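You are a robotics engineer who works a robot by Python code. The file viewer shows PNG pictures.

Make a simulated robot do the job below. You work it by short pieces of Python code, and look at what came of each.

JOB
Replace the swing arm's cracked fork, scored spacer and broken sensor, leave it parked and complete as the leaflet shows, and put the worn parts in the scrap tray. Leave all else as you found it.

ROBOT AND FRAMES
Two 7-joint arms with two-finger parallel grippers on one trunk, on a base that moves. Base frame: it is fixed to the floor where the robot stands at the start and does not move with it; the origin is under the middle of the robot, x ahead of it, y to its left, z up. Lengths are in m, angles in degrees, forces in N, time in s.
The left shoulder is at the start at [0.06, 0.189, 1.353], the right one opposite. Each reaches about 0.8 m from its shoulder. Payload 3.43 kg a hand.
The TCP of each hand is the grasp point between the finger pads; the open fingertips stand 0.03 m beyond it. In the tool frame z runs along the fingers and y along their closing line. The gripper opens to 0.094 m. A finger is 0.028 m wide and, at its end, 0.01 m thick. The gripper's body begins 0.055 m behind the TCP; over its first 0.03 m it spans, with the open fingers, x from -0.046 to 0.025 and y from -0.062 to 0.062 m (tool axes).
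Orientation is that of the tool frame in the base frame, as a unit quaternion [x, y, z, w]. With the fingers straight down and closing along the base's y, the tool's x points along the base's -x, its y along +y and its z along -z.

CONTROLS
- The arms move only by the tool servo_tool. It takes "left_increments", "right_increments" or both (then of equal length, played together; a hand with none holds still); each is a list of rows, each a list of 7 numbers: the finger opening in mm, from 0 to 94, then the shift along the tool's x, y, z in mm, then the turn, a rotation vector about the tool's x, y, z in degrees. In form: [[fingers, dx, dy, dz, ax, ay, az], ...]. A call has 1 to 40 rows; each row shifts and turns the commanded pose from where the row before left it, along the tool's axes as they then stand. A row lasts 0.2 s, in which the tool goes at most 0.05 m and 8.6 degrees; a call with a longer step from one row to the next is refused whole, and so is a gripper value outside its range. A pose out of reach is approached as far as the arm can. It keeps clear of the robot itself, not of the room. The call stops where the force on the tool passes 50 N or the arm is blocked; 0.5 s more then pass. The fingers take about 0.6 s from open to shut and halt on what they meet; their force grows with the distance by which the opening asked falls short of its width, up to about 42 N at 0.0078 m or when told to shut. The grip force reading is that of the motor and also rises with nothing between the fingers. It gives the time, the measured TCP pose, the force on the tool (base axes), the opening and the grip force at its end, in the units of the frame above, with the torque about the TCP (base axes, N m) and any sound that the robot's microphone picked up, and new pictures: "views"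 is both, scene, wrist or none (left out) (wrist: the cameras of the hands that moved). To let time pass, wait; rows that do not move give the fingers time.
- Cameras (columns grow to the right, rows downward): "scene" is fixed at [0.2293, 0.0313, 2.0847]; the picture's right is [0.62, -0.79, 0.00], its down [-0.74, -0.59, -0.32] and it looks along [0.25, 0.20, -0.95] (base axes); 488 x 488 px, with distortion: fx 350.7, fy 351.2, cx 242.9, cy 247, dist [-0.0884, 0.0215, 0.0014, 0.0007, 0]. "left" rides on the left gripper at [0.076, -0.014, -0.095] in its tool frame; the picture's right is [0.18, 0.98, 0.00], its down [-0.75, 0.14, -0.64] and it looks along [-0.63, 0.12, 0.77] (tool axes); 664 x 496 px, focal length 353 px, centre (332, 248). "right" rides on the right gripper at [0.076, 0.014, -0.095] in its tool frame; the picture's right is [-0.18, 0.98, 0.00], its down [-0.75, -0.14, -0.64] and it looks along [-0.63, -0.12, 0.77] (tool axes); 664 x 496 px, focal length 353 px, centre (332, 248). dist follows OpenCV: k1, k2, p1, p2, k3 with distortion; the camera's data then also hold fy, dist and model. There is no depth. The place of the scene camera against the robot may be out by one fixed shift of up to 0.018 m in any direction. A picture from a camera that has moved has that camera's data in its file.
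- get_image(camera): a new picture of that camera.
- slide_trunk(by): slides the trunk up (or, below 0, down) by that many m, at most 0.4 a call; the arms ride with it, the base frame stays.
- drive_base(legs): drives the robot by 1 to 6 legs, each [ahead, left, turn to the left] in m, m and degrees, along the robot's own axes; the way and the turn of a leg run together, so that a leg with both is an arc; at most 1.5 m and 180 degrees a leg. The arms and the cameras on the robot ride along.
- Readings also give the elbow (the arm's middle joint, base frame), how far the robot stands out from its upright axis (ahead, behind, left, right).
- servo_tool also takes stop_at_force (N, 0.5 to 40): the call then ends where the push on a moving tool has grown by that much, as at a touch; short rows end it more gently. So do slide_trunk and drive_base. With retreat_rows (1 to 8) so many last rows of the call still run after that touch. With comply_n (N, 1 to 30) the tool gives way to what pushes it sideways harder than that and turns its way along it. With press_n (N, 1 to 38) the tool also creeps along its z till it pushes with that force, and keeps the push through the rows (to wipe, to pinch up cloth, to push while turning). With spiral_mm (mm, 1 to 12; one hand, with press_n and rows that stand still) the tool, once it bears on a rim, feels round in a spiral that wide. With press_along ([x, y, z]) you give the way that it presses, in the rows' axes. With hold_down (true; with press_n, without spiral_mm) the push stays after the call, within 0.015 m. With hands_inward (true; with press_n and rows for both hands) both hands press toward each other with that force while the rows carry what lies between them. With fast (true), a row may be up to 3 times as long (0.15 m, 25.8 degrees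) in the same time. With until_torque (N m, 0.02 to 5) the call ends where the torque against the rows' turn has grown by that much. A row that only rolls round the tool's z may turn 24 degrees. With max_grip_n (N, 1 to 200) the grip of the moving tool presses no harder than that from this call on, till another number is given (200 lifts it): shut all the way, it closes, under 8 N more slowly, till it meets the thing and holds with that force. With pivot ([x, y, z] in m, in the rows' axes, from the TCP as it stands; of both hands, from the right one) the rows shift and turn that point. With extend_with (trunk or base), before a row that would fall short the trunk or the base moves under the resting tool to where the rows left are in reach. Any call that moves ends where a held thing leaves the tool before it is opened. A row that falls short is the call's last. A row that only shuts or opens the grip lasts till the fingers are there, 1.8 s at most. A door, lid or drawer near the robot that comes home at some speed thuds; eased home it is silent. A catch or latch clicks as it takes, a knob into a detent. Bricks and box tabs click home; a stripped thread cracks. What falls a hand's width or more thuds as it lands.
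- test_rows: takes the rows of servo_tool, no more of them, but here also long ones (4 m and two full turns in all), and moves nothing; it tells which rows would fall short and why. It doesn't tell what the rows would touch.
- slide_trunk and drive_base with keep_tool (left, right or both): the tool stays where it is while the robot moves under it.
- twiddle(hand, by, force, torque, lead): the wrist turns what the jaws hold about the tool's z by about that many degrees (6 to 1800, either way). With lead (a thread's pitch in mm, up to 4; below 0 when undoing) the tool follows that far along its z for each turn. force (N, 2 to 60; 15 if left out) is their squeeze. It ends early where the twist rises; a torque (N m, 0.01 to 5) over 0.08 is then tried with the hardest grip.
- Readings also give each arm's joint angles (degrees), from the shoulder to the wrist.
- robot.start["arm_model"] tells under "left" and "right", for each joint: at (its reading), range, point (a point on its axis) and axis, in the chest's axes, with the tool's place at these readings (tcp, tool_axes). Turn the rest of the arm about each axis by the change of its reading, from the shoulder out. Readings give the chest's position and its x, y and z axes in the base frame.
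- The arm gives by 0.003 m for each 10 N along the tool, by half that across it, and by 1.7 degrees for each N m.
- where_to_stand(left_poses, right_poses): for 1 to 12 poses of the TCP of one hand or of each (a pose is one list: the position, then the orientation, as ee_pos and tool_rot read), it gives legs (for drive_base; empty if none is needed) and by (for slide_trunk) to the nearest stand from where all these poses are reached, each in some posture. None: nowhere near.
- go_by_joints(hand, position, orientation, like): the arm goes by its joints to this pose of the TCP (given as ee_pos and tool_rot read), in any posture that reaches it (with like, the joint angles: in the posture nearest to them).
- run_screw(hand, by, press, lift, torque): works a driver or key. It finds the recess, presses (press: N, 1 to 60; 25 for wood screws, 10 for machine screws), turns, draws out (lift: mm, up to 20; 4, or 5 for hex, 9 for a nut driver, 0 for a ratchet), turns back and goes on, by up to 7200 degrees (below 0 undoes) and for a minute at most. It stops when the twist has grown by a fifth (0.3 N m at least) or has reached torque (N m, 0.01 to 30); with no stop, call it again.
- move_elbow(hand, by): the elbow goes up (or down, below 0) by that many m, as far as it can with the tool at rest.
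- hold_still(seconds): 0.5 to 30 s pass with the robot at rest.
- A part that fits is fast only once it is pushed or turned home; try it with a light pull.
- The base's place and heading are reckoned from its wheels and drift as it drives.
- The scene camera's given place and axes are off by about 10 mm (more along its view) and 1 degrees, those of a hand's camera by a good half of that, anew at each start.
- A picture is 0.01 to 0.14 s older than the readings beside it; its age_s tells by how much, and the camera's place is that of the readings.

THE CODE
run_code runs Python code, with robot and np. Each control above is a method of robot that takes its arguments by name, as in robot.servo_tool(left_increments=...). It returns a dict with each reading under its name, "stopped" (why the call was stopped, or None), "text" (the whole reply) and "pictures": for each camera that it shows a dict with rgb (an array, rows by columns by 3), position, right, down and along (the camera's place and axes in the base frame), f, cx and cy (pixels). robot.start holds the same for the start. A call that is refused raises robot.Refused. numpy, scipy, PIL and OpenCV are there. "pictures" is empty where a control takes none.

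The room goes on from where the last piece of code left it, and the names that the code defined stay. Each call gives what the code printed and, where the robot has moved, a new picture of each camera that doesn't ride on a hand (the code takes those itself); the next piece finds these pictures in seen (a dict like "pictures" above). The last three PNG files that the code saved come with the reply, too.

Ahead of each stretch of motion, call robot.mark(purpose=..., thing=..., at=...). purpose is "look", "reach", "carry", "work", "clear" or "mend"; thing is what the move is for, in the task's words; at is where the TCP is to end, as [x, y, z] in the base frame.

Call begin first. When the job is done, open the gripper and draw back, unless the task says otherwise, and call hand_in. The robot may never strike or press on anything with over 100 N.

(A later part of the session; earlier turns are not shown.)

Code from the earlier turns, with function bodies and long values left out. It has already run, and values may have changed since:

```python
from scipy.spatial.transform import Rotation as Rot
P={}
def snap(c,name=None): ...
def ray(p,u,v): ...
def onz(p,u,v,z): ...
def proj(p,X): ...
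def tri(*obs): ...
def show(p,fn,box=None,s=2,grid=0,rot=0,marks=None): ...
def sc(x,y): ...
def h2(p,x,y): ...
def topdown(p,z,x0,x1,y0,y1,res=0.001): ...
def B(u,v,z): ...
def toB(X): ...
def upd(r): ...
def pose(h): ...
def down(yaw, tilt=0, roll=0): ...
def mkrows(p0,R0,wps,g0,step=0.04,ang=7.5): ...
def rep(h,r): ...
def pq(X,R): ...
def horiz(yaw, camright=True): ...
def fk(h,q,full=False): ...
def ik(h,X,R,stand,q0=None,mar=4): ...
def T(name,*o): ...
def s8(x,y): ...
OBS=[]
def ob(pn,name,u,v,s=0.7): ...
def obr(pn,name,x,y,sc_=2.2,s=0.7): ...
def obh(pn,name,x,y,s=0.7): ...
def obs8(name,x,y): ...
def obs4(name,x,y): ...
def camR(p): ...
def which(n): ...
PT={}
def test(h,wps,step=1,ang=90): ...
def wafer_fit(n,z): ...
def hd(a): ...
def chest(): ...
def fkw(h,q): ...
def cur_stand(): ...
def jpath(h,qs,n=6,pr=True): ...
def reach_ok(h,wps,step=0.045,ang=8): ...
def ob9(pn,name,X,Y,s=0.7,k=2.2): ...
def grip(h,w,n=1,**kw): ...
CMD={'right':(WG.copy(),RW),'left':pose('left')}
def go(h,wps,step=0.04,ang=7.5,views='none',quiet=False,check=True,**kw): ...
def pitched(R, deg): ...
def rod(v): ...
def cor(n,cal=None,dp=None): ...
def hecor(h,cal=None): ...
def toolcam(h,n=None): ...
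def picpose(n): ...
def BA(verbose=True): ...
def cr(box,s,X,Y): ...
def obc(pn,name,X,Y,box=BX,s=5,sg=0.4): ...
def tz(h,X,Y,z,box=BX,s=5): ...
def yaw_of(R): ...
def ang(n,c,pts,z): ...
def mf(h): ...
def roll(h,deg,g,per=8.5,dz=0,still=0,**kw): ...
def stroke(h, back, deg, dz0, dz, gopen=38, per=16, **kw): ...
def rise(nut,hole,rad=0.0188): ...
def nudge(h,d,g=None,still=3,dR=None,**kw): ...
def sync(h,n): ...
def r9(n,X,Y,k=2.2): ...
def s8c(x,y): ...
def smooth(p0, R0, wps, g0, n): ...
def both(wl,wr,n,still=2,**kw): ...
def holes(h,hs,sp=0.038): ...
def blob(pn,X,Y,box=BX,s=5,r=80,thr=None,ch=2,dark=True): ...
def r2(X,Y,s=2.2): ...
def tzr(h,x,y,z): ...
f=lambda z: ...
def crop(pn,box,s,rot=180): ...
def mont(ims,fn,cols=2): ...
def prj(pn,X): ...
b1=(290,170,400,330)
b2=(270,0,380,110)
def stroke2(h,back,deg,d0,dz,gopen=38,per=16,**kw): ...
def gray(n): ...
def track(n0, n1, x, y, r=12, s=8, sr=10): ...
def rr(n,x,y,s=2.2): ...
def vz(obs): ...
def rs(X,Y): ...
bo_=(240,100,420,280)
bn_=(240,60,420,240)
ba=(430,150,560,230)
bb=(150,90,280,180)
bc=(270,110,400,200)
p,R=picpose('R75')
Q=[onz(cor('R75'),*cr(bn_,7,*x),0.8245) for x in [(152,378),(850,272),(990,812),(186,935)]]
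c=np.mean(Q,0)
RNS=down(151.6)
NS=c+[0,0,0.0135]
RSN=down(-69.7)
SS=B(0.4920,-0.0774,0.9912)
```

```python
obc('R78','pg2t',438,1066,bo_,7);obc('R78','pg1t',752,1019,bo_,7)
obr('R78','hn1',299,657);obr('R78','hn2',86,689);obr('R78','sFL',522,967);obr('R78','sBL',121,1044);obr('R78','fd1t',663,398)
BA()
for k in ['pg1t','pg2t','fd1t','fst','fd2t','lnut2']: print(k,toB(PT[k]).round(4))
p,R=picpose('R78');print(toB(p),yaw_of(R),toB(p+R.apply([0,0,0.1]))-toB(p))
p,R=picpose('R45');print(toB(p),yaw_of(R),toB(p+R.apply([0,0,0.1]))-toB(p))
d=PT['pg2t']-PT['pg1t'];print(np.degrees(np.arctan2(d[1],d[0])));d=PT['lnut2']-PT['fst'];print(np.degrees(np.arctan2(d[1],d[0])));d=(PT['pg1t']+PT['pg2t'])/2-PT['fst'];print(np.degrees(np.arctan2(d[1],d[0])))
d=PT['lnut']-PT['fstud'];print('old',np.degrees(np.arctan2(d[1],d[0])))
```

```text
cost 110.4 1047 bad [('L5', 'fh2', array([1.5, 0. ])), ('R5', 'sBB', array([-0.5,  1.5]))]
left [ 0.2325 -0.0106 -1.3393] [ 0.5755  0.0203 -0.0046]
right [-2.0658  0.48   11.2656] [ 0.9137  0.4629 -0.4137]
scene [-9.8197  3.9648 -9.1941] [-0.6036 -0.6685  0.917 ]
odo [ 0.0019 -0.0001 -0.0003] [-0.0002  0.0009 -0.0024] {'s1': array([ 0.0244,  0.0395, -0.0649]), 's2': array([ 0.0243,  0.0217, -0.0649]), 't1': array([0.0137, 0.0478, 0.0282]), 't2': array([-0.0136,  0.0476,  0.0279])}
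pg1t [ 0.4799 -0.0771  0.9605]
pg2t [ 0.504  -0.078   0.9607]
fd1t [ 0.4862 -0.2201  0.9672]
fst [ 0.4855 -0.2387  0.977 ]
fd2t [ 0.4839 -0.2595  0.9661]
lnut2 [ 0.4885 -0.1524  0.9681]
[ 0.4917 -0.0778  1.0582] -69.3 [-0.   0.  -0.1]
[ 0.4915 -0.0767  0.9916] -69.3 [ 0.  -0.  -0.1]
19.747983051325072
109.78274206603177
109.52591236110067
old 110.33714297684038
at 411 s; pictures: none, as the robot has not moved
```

```python
sync('right','R78')
RSN=down(-70.6);SS=B(0.4918,-0.0766,0.9912)
r=go('right',[(SS+[0,0,0.025],RSN,0,0.016),(SS+[0,0,0.012],RSN,0,0.007),(SS+[0,0,0.012],RSN,0)])
snap('right','R79')
show(P['R79'],'a.png',(0,0,664,496),2.2,rot=180)
```

```text
right stop: None | B [ 0.4915 -0.0767  1.0028] F [-0.4, 0.8, -0.5] T [0.03, 0.01, -0.01] w 0.0491 gf 41.9
    ["right joints allow a turn about the tool's z of: [50.0, -280.0]", 'stops so far: 1']
    meas-target mm [-0.3368 -0.0987 -0.4   ] deg [-0.13 -0.19 -0.12]
at 412 s; pictures: scene, a.png
```

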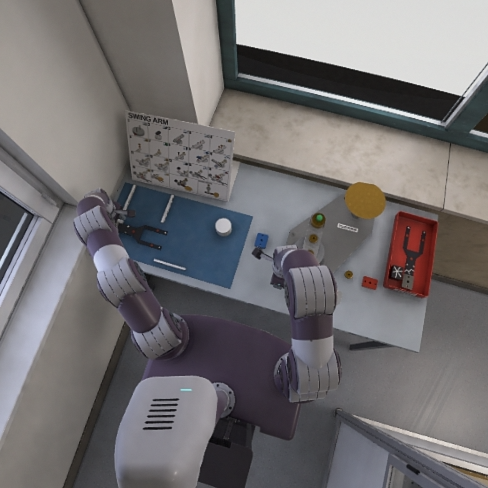

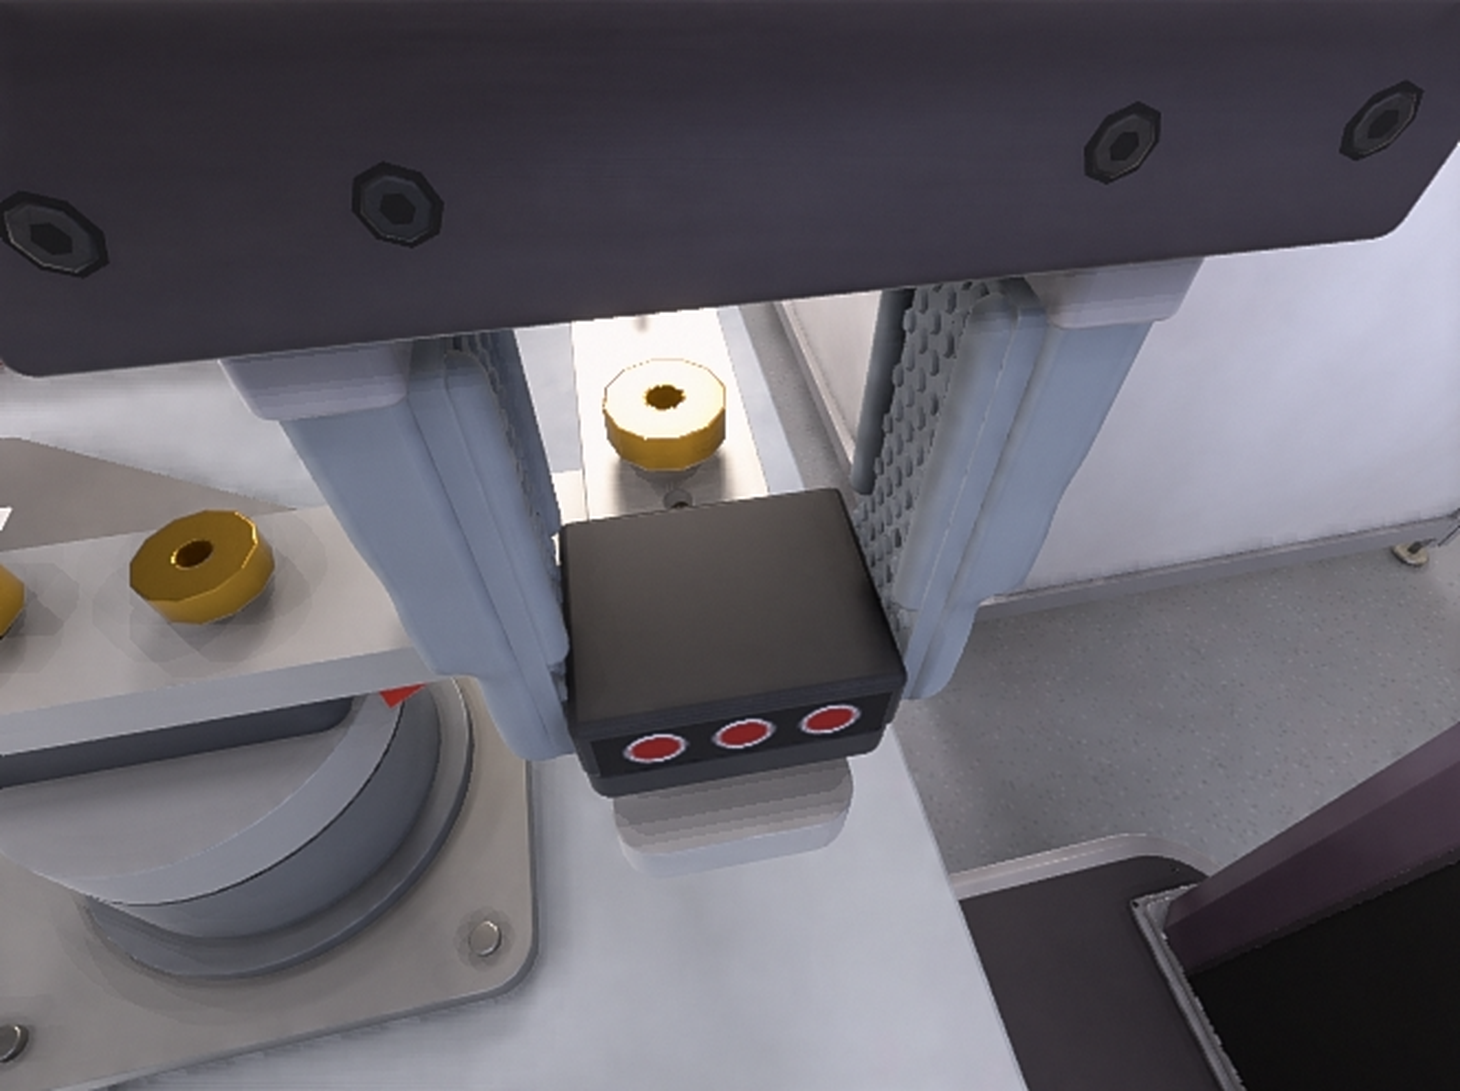

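```python
obr('R79','hn1',193,554);obr('R79','lnut2',664,397);obr('R79','sFL',485,939);obr('R79','sBL',8,1041)
BA()
for k in ['pg1t','pg2t','lnut2']: print(k,toB(PT[k]).round(4))
for n in ['R45','R78','R79']:
    p,R=picpose(n);print(n,toB(p),yaw_of(R),toB(p+R.apply([0,0,0.1]))-toB(p), R.inv().apply((PT['pg1t']+PT['pg2t'])/2-p)*1000)
mont([crop(n,(250,80,410,190),9) for n in ['R45','R79']],'m2.png',cols=1)
```

```text
cost 111.6 1061 bad [('L5', 'fh2', array([1.5, 0. ])), ('R5', 'sBB', array([-0.5,  1.6]))]
left [ 0.2279  0.0178 -1.3528] [ 0.5815  0.0192 -0.0038]
right [-2.0702  0.5004 11.2579] [ 0.9117  0.4718 -0.4157]
scene [-9.8892  3.9365 -9.2066] [-0.6055 -0.6662  0.9183]
odo [ 0.0019 -0.0001 -0.0004] [-0.0002  0.0009 -0.0024] {'s1': array([ 0.0243,  0.0395, -0.065 ]), 's2': array([ 0.0242,  0.0217, -0.0649]), 't1': array([0.0137, 0.0478, 0.0281]), 't2': array([-0.0136,  0.0476,  0.0279])}
pg1t [ 0.4799 -0.0771  0.9605]
pg2t [ 0.5039 -0.078   0.9607]
lnut2 [ 0.4887 -0.1524  0.9685]
R45 [ 0.4914 -0.0767  0.9916] -69.3 [ 0.  -0.  -0.1] [-0.7989  0.4902 30.9307]
R78 [ 0.4917 -0.0778  1.0582] -69.3 [-0.      0.0001 -0.1   ] [ 0.2309  0.2602 97.579 ]
R79 [ 0.4907 -0.0764  1.0037] -70.9 [ 0.0004 -0.0002 -0.1   ] [-0.9697  1.0916 43.1012]
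at 412 s; pictures: m2.png
```

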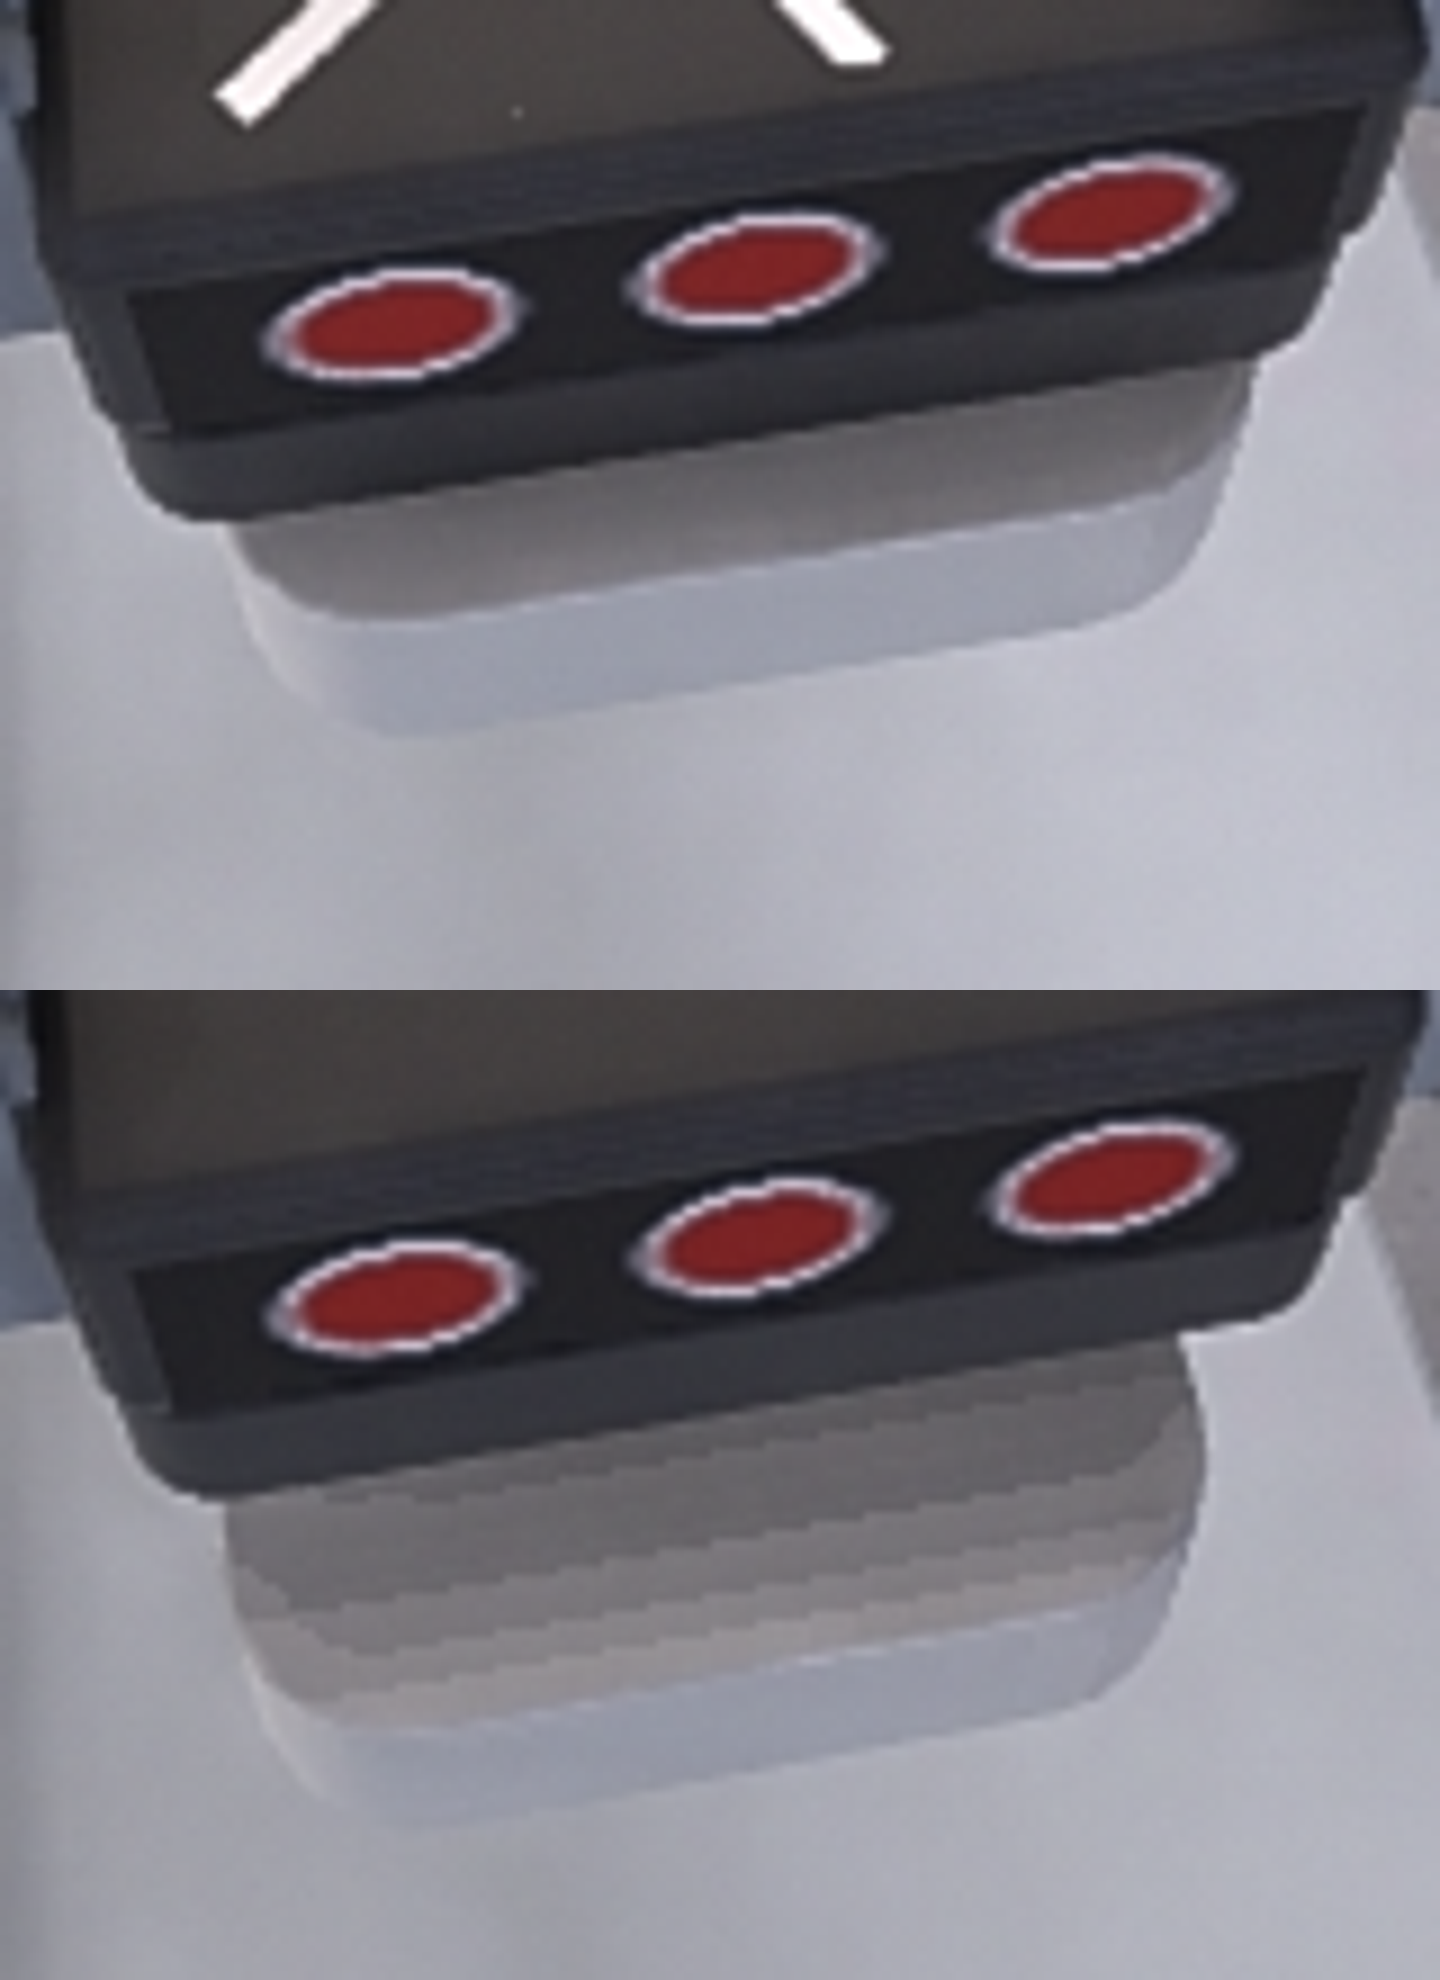

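```python
sync('right','R79')
RSN=down(-70.6);SS=B(0.4918,-0.0765,0.9912)
robot.mark(purpose='work',thing='new sensor',at=list(map(float,SS)))
r=go('right',[(SS+[0,0,0.0105],RSN,0,0.002),(SS+[0,0,0.010],RSN,0,0.001),(SS+[0,0,-0.006],RSN,0,0.002)],stop_at_force=20)
print(r.get('heard'))
snap('right','R80')
mont([crop(n,(250,80,410,190),7) for n in ['R45','R80']],'m2.png',cols=1)
```

```text
right stop: None | B [ 0.4929 -0.0769  0.9913] F [-3.8, 1.5, 16.1] T [0.08, -0.04, 0.07] w 0.0491 gf 41.1
    ["right joints allow a turn about the tool's z of: [60.0, -280.0]", 'heard: snap', 'stops so far: 1']
    meas-target mm [ 1.0745 -0.44    6.1   ] deg [0.07 0.09 0.23]
snap
at 415 s; pictures: scene, m2.png
```

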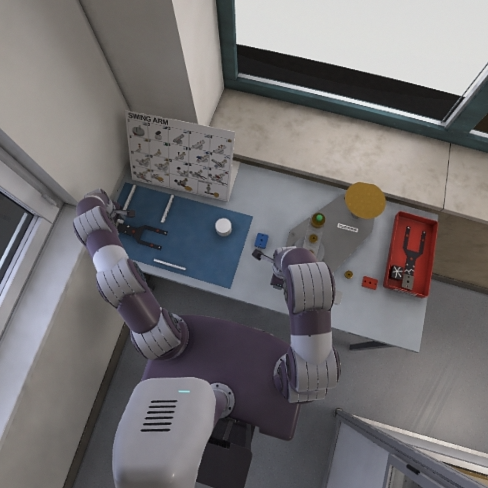

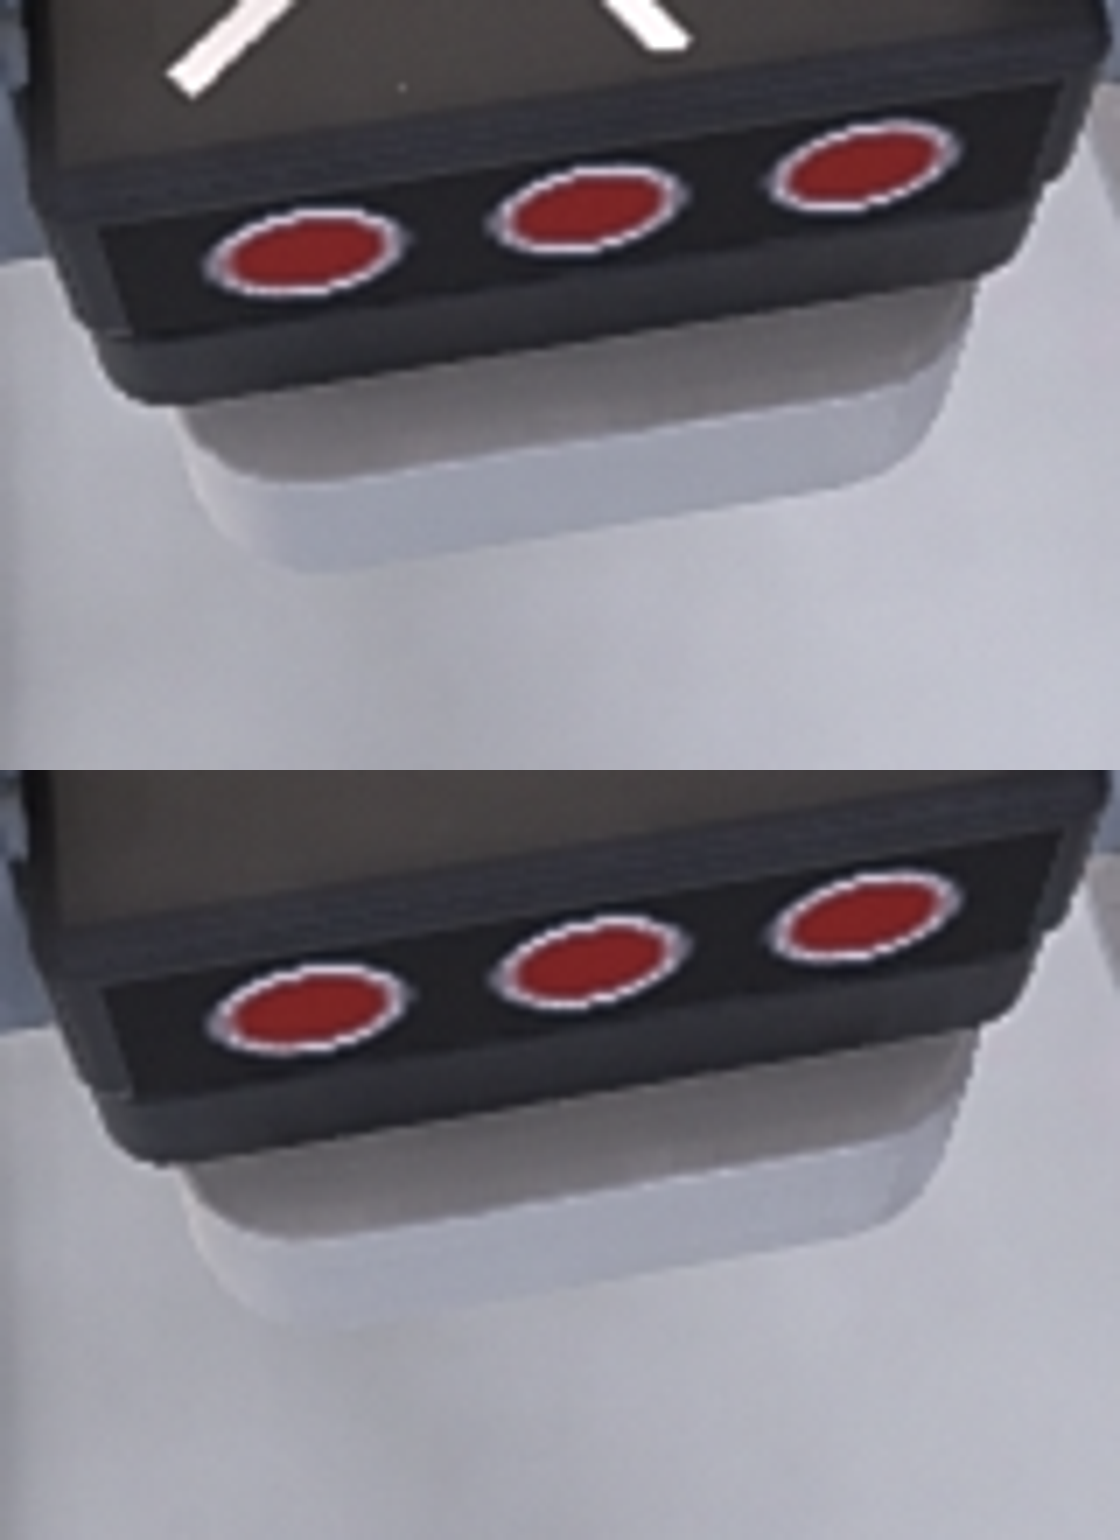

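```python
r=nudge('right',np.array([0.0004,0,0.0068]),still=3)
for n in sorted([k for k in P if k[0]=='R' and '_' not in k],key=lambda s:int(s[1:])):
    x,y,z=prj(n,B(0.75,-0.53,0.81))
    if z>0 and 0<x<664 and 0<y<400 and int(n[1:])>38: print(n,round(x),round(y),round(z,3))
P['S21']=snap('scene')
crop('S21',(370,200,450,310),12,rot=0).save('s1.png')
show(P['R47'],'a.png',(0,0,664,496),2.2,rot=180)
```

```text
right stop: None | B [ 0.4929 -0.0772  0.9915] F [-4.5, 3.1, -0.6] T [0.24, -0.17, 0.06] w 0.0491 gf 41.5
    ["right joints allow a turn about the tool's z of: [60.0, -280.0]", 'stops so far: 1']
    mean [-4.25, 2.62, -0.22]
R39 593 264 0.417
R40 581 244 0.437
R41 381 240 0.244
R42 384 244 0.257
R43 556 353 0.545
R44 571 384 0.502
R45 572 383 0.502
R46 559 370 0.521
R47 490 142 0.204
R48 633 290 0.451
R51 581 359 0.457
R78 550 344 0.553
R79 577 371 0.507
R80 580 381 0.497
at 416 s; pictures: scene, s1.png, a.png
```

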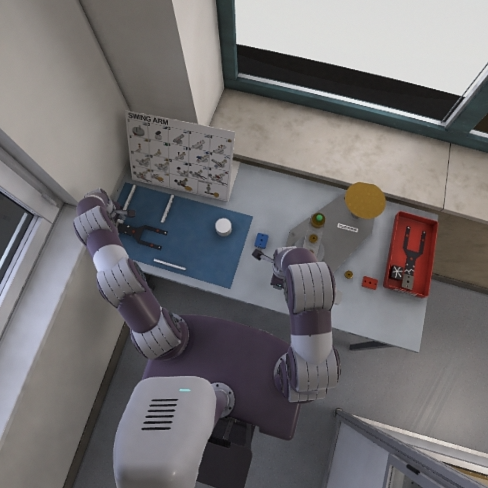

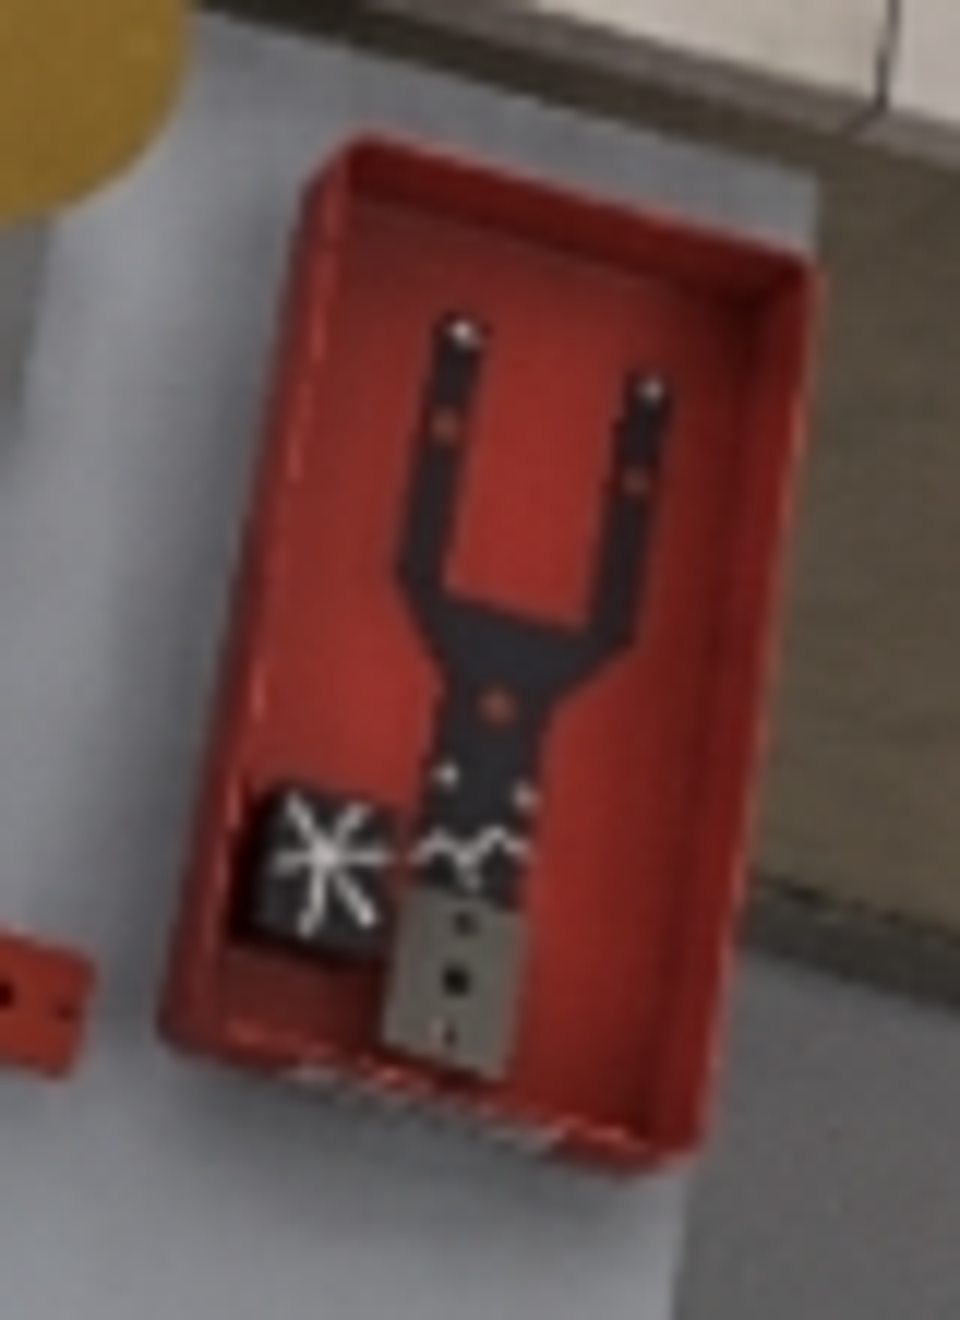

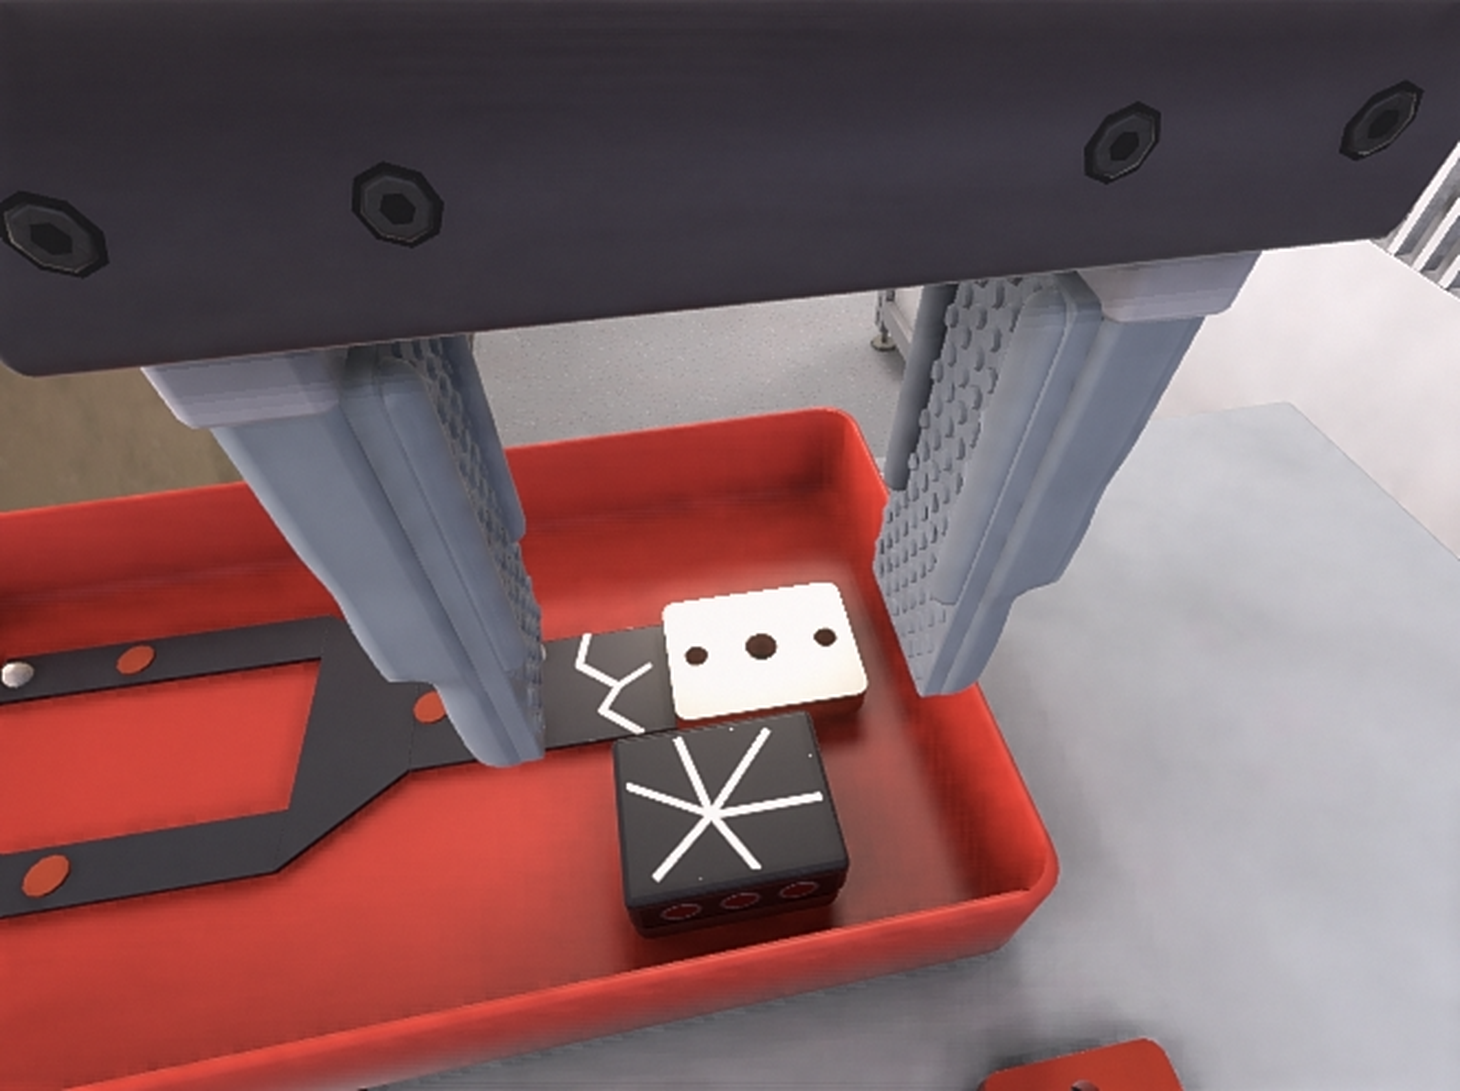

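```python
r=nudge('right',np.array([-0.0006,0.0004,0.0012]),still=3)
def oz(n,x,y,z): return toB(onz(cor(n),664-x/2.2-.5,496-y/2.2-.5,z))
for nm,x,y,z in [('shoulder',278,872,0.807),('neck',410,772,0.807),('neck2',600,738,0.807),('tine',0,915,0.807),('sensor',612,742,0.828),('sensor',625,905,0.828),('rim',700,950,0.84),('rim',200,1065,0.84),('tineIn',290,808,0.807),('tineIn2',322,658,0.807),('farrim',100,500,0.84),('farrim',700,420,0.84),('farfloor',600,520,0.804),('shank',750,590,0.812)]:
    print(nm,oz('R47',x,y,z))
```

```text
right stop: None | B [ 0.4929 -0.0773  0.9915] F [-2.0, 1.4, -7.1] T [0.22, -0.15, 0.1] w 0.0491 gf 42.1
    ["right joints allow a turn about the tool's z of: [60.0, -280.0]", 'stops so far: 1']
    mean [-2.33, 1.27, -6.27]
shoulder [ 0.7742 -0.5117  0.807 ]
neck [ 0.7441 -0.5321  0.807 ]
neck2 [ 0.6932 -0.5315  0.807 ]
tine [ 0.8377 -0.5148  0.807 ]
sensor [ 0.6887 -0.518   0.828 ]
sensor [ 0.6898 -0.4795  0.828 ]
rim [ 0.6758 -0.4645  0.84  ]
rim [ 0.7652 -0.4643  0.84  ]
tineIn [ 0.7741 -0.5282  0.807 ]
tineIn2 [ 0.7726 -0.5753  0.807 ]
farrim [ 0.8299 -0.6226  0.84  ]
farrim [ 0.6479 -0.6207  0.84  ]
farfloor [ 0.6857 -0.618   0.804 ]
shank [ 0.6424 -0.5698  0.812 ]
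at 417 s; pictures: scene
```

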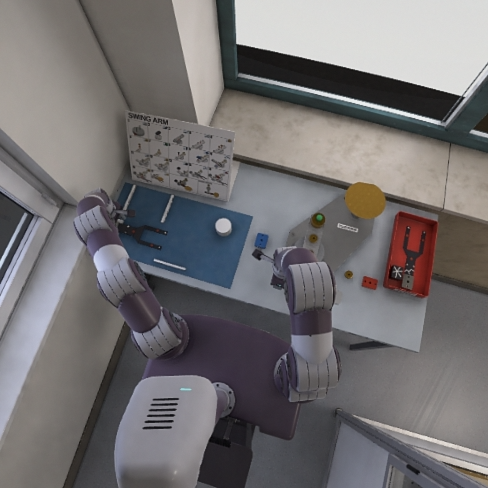

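```python
robot.mark(purpose='clear',thing='new sensor',at=list(map(float,SS+[0,0,0.04])))
grip('right',59)
CMD['right']=(SS+[0,0,0.002],RSN)
r=go('right',[(SS+[0,0,0.04],RSN,60,0.02)])
snap('right','R81')
ROS=down(-68.2);OSG=B(0.6552,0.0244,0.8385)
robot.mark(purpose='reach',thing='scored spacer',at=list(map(float,OSG)))
r=both(None,[(B(0.55,-0.02,1.035),RSN,64),(B(0.64,0.02,0.96),ROS,68),(OSG+[0,0,0.04],ROS,68)],11,still=2)
snap('right','R82')
show(P['R81'],'a.png',(0,0,664,496),2.2,rot=180)
show(P['R82'],'b.png',(0,0,664,496),2.2,rot=180)
```

```text
right stop: None | B [ 0.494  -0.0775  0.9915] F [0.4, 0.0, 0.5] T [-0.01, 0.0, 0.01] w 0.0593 gf 0.1
    ["right joints allow a turn about the tool's z of: [60.0, -280.0]", 'stops so far: 1']
right stop: None | B [ 0.4949 -0.0786  1.0308] F [-0.1, -0.6, 0.0] T [-0.05, 0.02, -0.01] w 0.0593 gf 0.2
    ["right joints allow a turn about the tool's z of: [60.0, -280.0]", 'stops so far: 1']
    meas-target mm [ 3.0986 -2.1112 -0.4   ] deg [-0.18  0.55  0.14]
right stop: None | B [0.6561 0.0221 0.8768] F [0.5, -0.3, -0.4] T [-0.01, -0.01, 0.02] w 0.0673 gf 0.0
    ["right joints allow a turn about the tool's z of: [50.0, -280.0]", 'stops so far: 1']
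    meas-target mm [ 0.9354 -2.2861 -1.7   ] deg [ 0.04  0.67 -0.04] [-25.3, 58.6, 22.1, 62.3, 0.8, 37.2, 114.5]
at 422 s; pictures: scene, a.png, b.png
```

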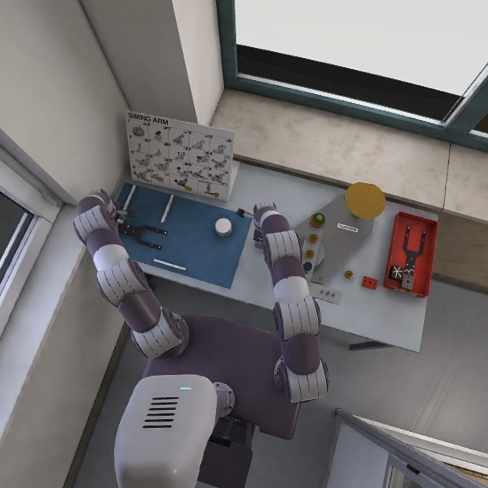

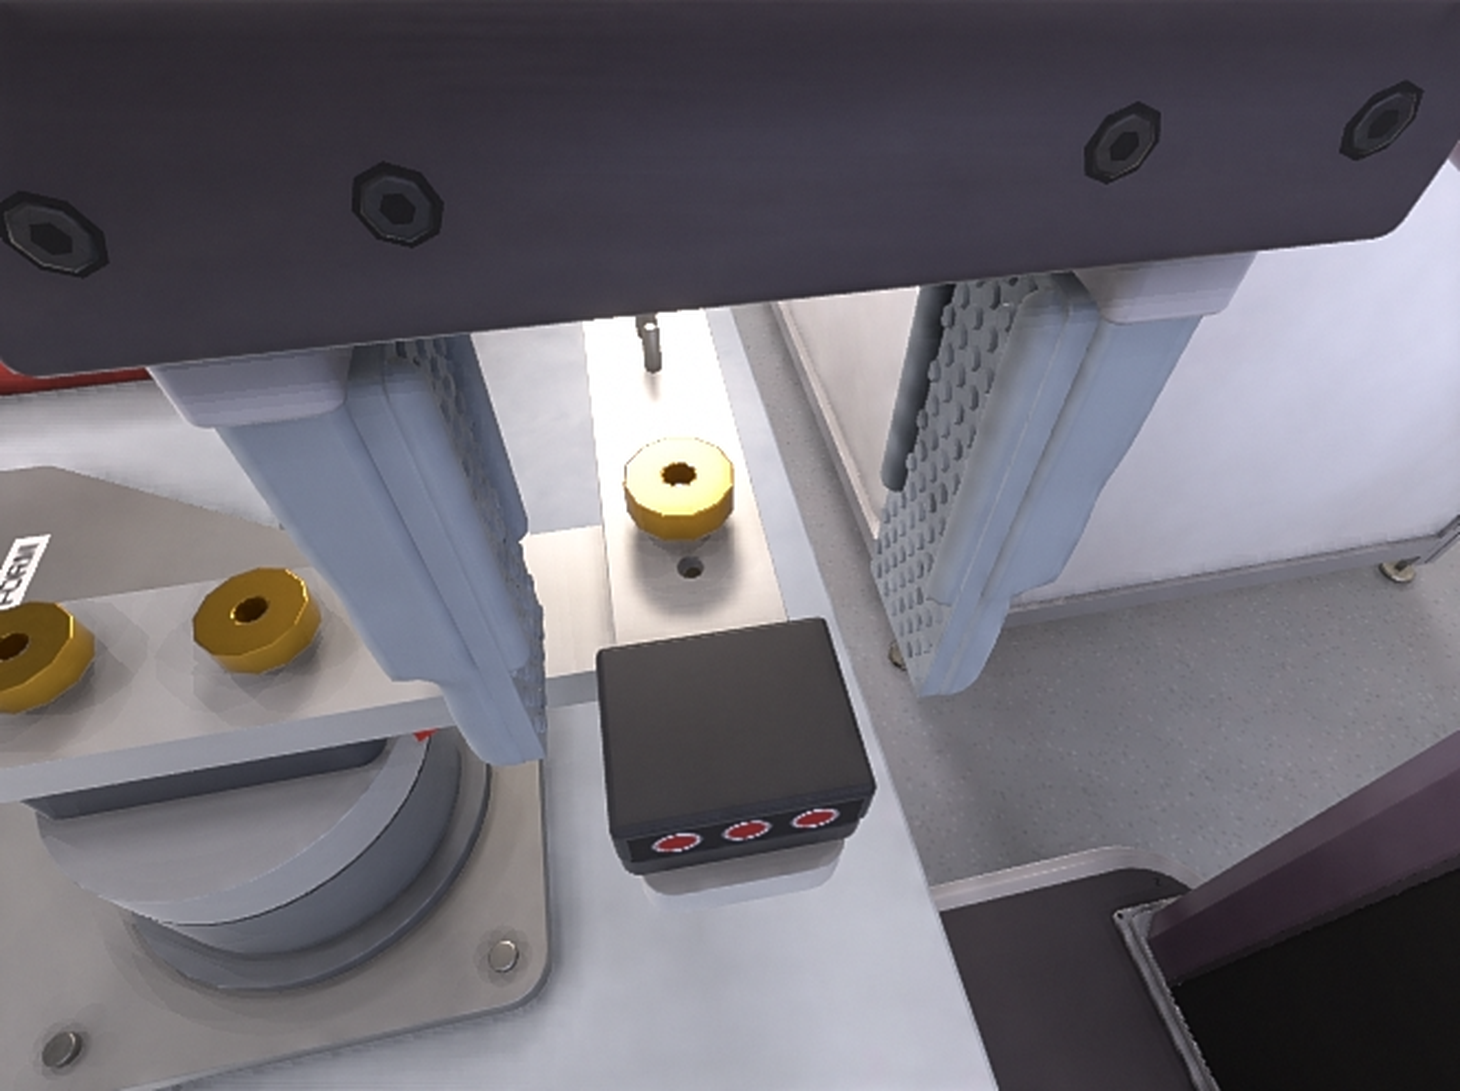

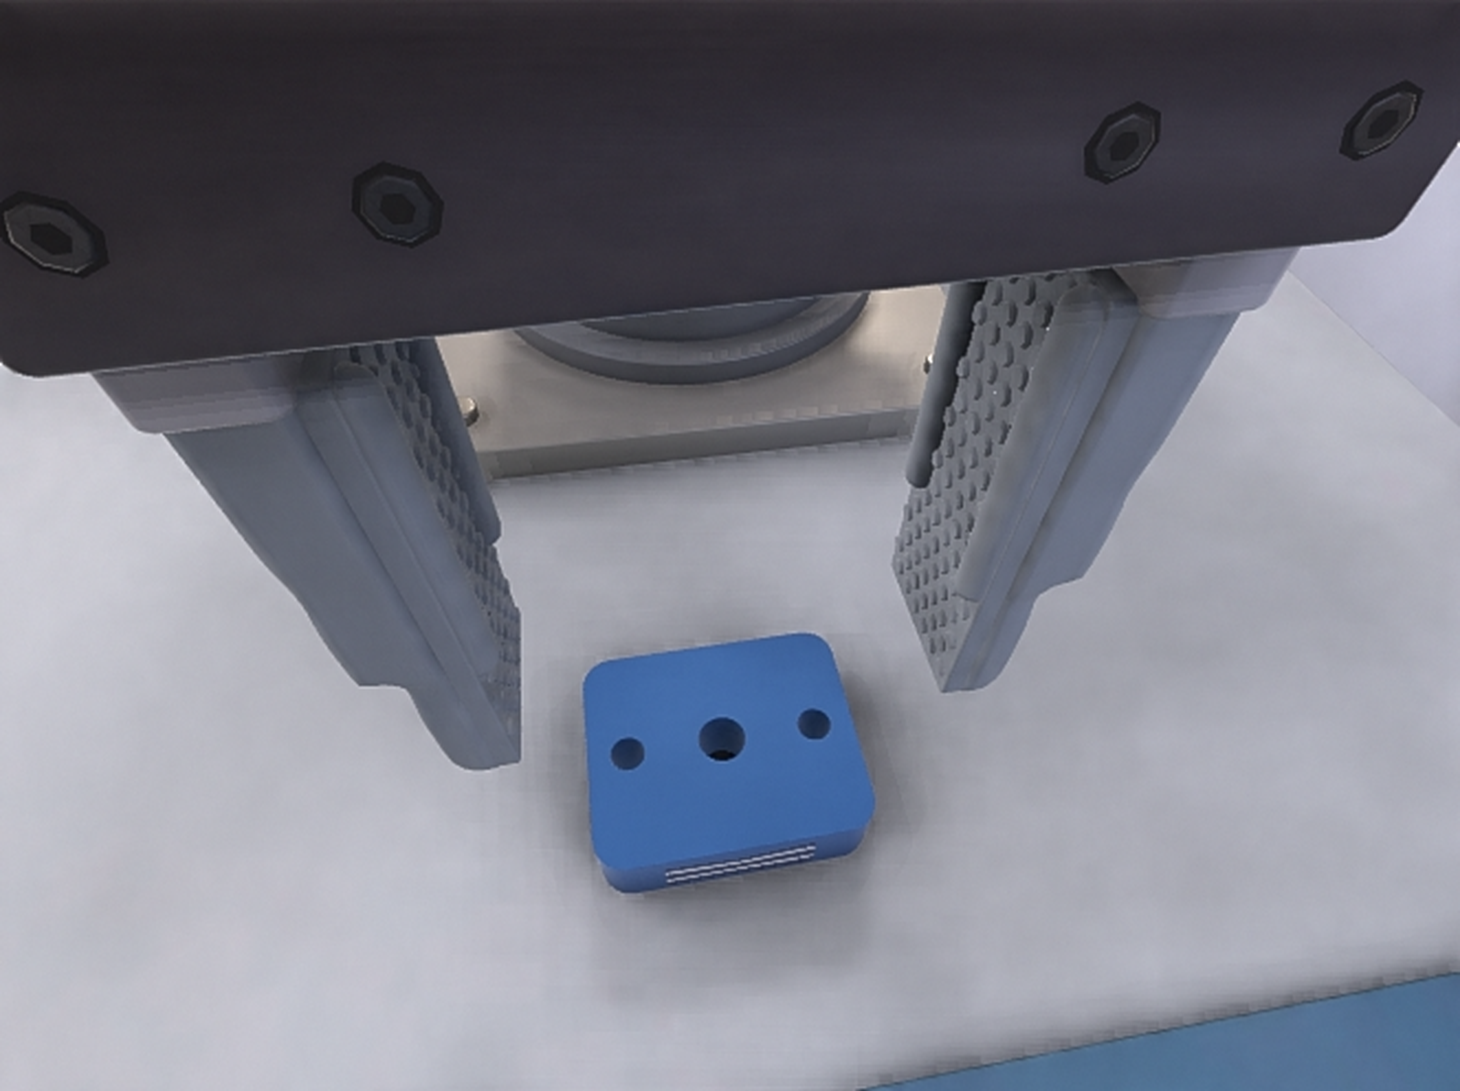

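```python
hs=[onz(cor('R82'),664-x/2.2-.5,496-y/2.2-.5,0.8165) for x,y in [(627,753),(721,739),(813,724)]]
d=hs[0]-hs[2];print([toB(h) for h in hs],np.degrees(np.arctan2(d[1],d[0])),toB(PT['green']))
sync('right','R82')
OSG=hs[1]+[0,0,0.022];ROS=down(np.degrees(np.arctan2(d[1],d[0]))-90)
TP=B(0.738,-0.4955,0.842);RTP=down(111.3)
test('right',[(OSG,ROS,66),(B(0.65,-0.04,1.05),down(-35),0),(B(0.66,-0.25,1.06),down(35),0),(B(0.73,-0.46,0.98),down(95),0),(TP,RTP,0)])
r=go('right',[(OSG+[0,0,0.016],ROS,66,0.012),(OSG,ROS,64,0.008)],stop_at_force=8)
if not r['stopped']:
    grip('right',0)
    robot.mark(purpose='carry',thing='scored spacer',at=list(map(float,TP)))
    r=both(None,[(OSG+[0,0,0.05],ROS,0),(B(0.65,-0.03,1.05),down(-35),0),(B(0.66,-0.25,1.06),down(35),0),(B(0.73,-0.46,0.98),down(95),0),(TP+[0,0,0.05],RTP,0)],28,still=2)
    snap('right','R83');show(P['R83'],'b.png',(0,0,664,496),2.2,rot=180)
```

```text
[array([0.6746, 0.0261, 0.8165]), array([0.6557, 0.0264, 0.8165]), array([0.6367, 0.0264, 0.8165])] 21.429690275162372 [ 0.7398 -0.1568  0.9647]
right hand would fall short: row 4, 5 (row 4: joint 6 at its end (1 is at the shoulder); short by 0.073 m and 18.0 degrees; no clear posture reaches the last pose from here; it does with the base 0.1 m ahead and 0.0 to the left; it does with the tool turned by [11.0, -28.0, 0.0] degrees about the base axes; with extend_with the robot looks for a place from which the rows are in reach)
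right stop: None | B [0.657  0.0261 0.8376] F [0.3, -0.3, 0.0] T [-0.01, 0.01, -0.02] w 0.0641 gf 0.0
    ["right joints allow a turn about the tool's z of: [50.0, -280.0]", 'stops so far: 1']
    meas-target mm [ 1.2384 -0.321  -0.9   ] deg [-0.41  0.    0.33]
right stop: None | B [0.6556 0.0262 0.8379] F [0.0, 0.8, 0.7] T [0.03, -0.02, -0.04] w 0.0536 gf 42.0
    ["right joints allow a turn about the tool's z of: [50.0, -280.0]", 'stops so far: 1']
Traceback (most recent call last):
  File "code145", line 11, in <module>
    r=both(None,[(OSG+[0,0,0.05],ROS,0),(B(0.65,-0.03,1.05),down(-35),0),(B(0.66,-0.25,1.06),down(35),0),(B(0.73,-0.46,0.98),down(95),0),(TP+[0,0,0.05],RTP,0)],28,still=2)
  File "code82", line 20, in both
    if 'every row' not in t: raise RuntimeError(t)
                             ^^^^^^^^^^^^^^^^^^^^^
RuntimeError: right hand would fall short: row 22, 23, 24, 25 (row 22: joint 6 at its end (1 is at the shoulder); short by 0.004 m and 1.0 degrees; no clear posture reaches the last pose from here; it does with the base 0.1 m ahead and 0.0 to the left; it does with the tool turned by [11.0, -28.0, 0.0] degrees about the base axes; with extend_with the robot looks for a place from which the rows are in reach)
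at 425 s; pictures: scene
```

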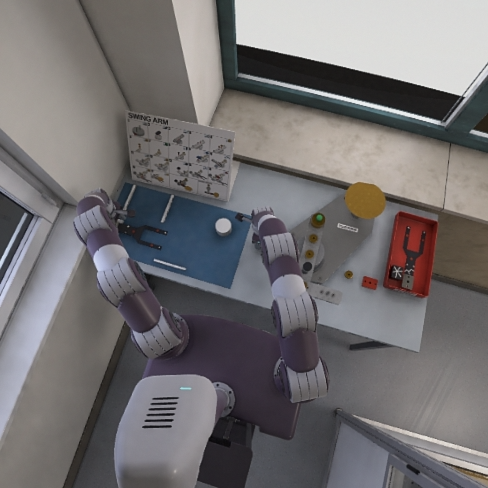

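```python
TP=B(0.736,-0.4955,0.842)
wp=[(OSG+[0,0,0.05],ROS,0),(B(0.645,-0.03,1.045),down(-35),0),(B(0.64,-0.24,1.05),down(35),0),(B(0.69,-0.42,0.955),down(90),0),(TP+[0,0,0.048],RTP,0)]
p,R_=CMD['right']
pts=smooth(p,R_,wp,0,28)
t=robot.test_rows(right_increments=mkrows(p,R_,pts+[(TP+[0,0,0.02],RTP,0),(TP,RTP,0)],0,step=1,ang=90))['text'];print(t)
if 'every row' in t:
    r=both(None,wp,28,still=2)
    snap('right','R83');show(P['R83'],'b.png',(0,0,664,496),2.2,rot=180)
```

```text
right hand would fall short: row 26, 27, 28 (row 26: joint 6 at its end (1 is at the shoulder); short by 0.032 m and 6.0 degrees; no clear posture reaches the last pose from here; it does with the base 0.1 m ahead and 0.0 to the left; it does with the tool turned by [-12.0, -28.0, 0.0] degrees about the base axes; with extend_with the robot looks for a place from which the rows are in reach)
at 425 s; pictures: scene
```

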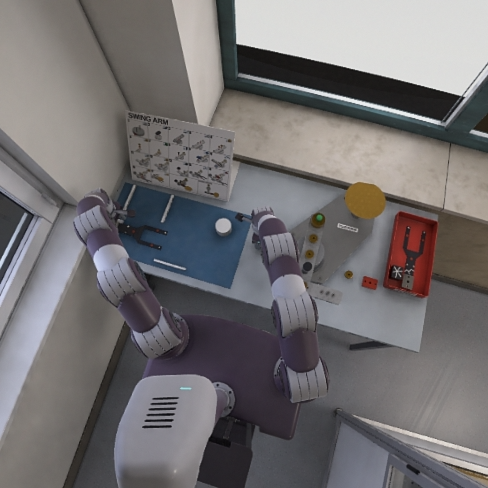

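```python
def lean(R,deg,head):
    ax=np.array([np.sin(np.radians(head)),-np.cos(np.radians(head)),0])
    return Rot.from_rotvec(ax*np.radians(deg))*R
print(lean(RTP,10,0).apply([0,0,1]))
for u,l0,l1 in [(0.736,8,0),(0.730,8,0),(0.736,8,3),(0.736,8,5),(0.736,10,8)]:
    TP=B(u,-0.4955,0.842)
    wp=[(OSG+[0,0,0.05],ROS,0),(B(0.645,-0.03,1.045),down(-35),0),(B(0.64,-0.24,1.05),down(35),0),(B(0.69,-0.42,0.965),lean(down(90),l0*.7,-8),0),(TP+[0,0,0.048],lean(RTP,l0,-8),0)]
    pts=smooth(p,R_,wp,0,28)
    t=robot.test_rows(right_increments=mkrows(p,R_,pts+[(TP+[0,0,0.02],lean(RTP,(l0+l1)/2,-8),0),(TP,lean(RTP,l1,-8),0)],0,step=1,ang=90))['text'];print(u,l0,l1,t[:170])
```

```text
[ 0.1736  0.     -0.9848]
0.736 8 0 right hand would fall short: row 29, 30 (row 29: joint 6 at its end (1 is at the shoulder); short by 0.028 m and 4.0 degrees; no clear posture reaches the last pose from 
0.73 8 0 right hand would fall short: row 29, 30 (row 29: joint 6 at its end (1 is at the shoulder); short by 0.019 m and 3.0 degrees; no clear posture reaches the last pose from 
0.736 8 3 right hand would fall short: row 29, 30 (row 29: joint 6 at its end (1 is at the shoulder); short by 0.028 m and 3.0 degrees; no clear posture reaches the last pose from 
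0.736 8 5 right hand would fall short: row 29, 30 (row 29: joint 6 at its end (1 is at the shoulder); short by 0.027 m and 2.0 degrees; no clear posture reaches the last pose from 
0.736 10 8 right hand would fall short: row 30 (row 30: joint 6 at its end (1 is at the shoulder); short by 0.013 m and 1.0 degrees; the last pose is in reach with the trunk moved b
at 425 s; pictures: scene
```

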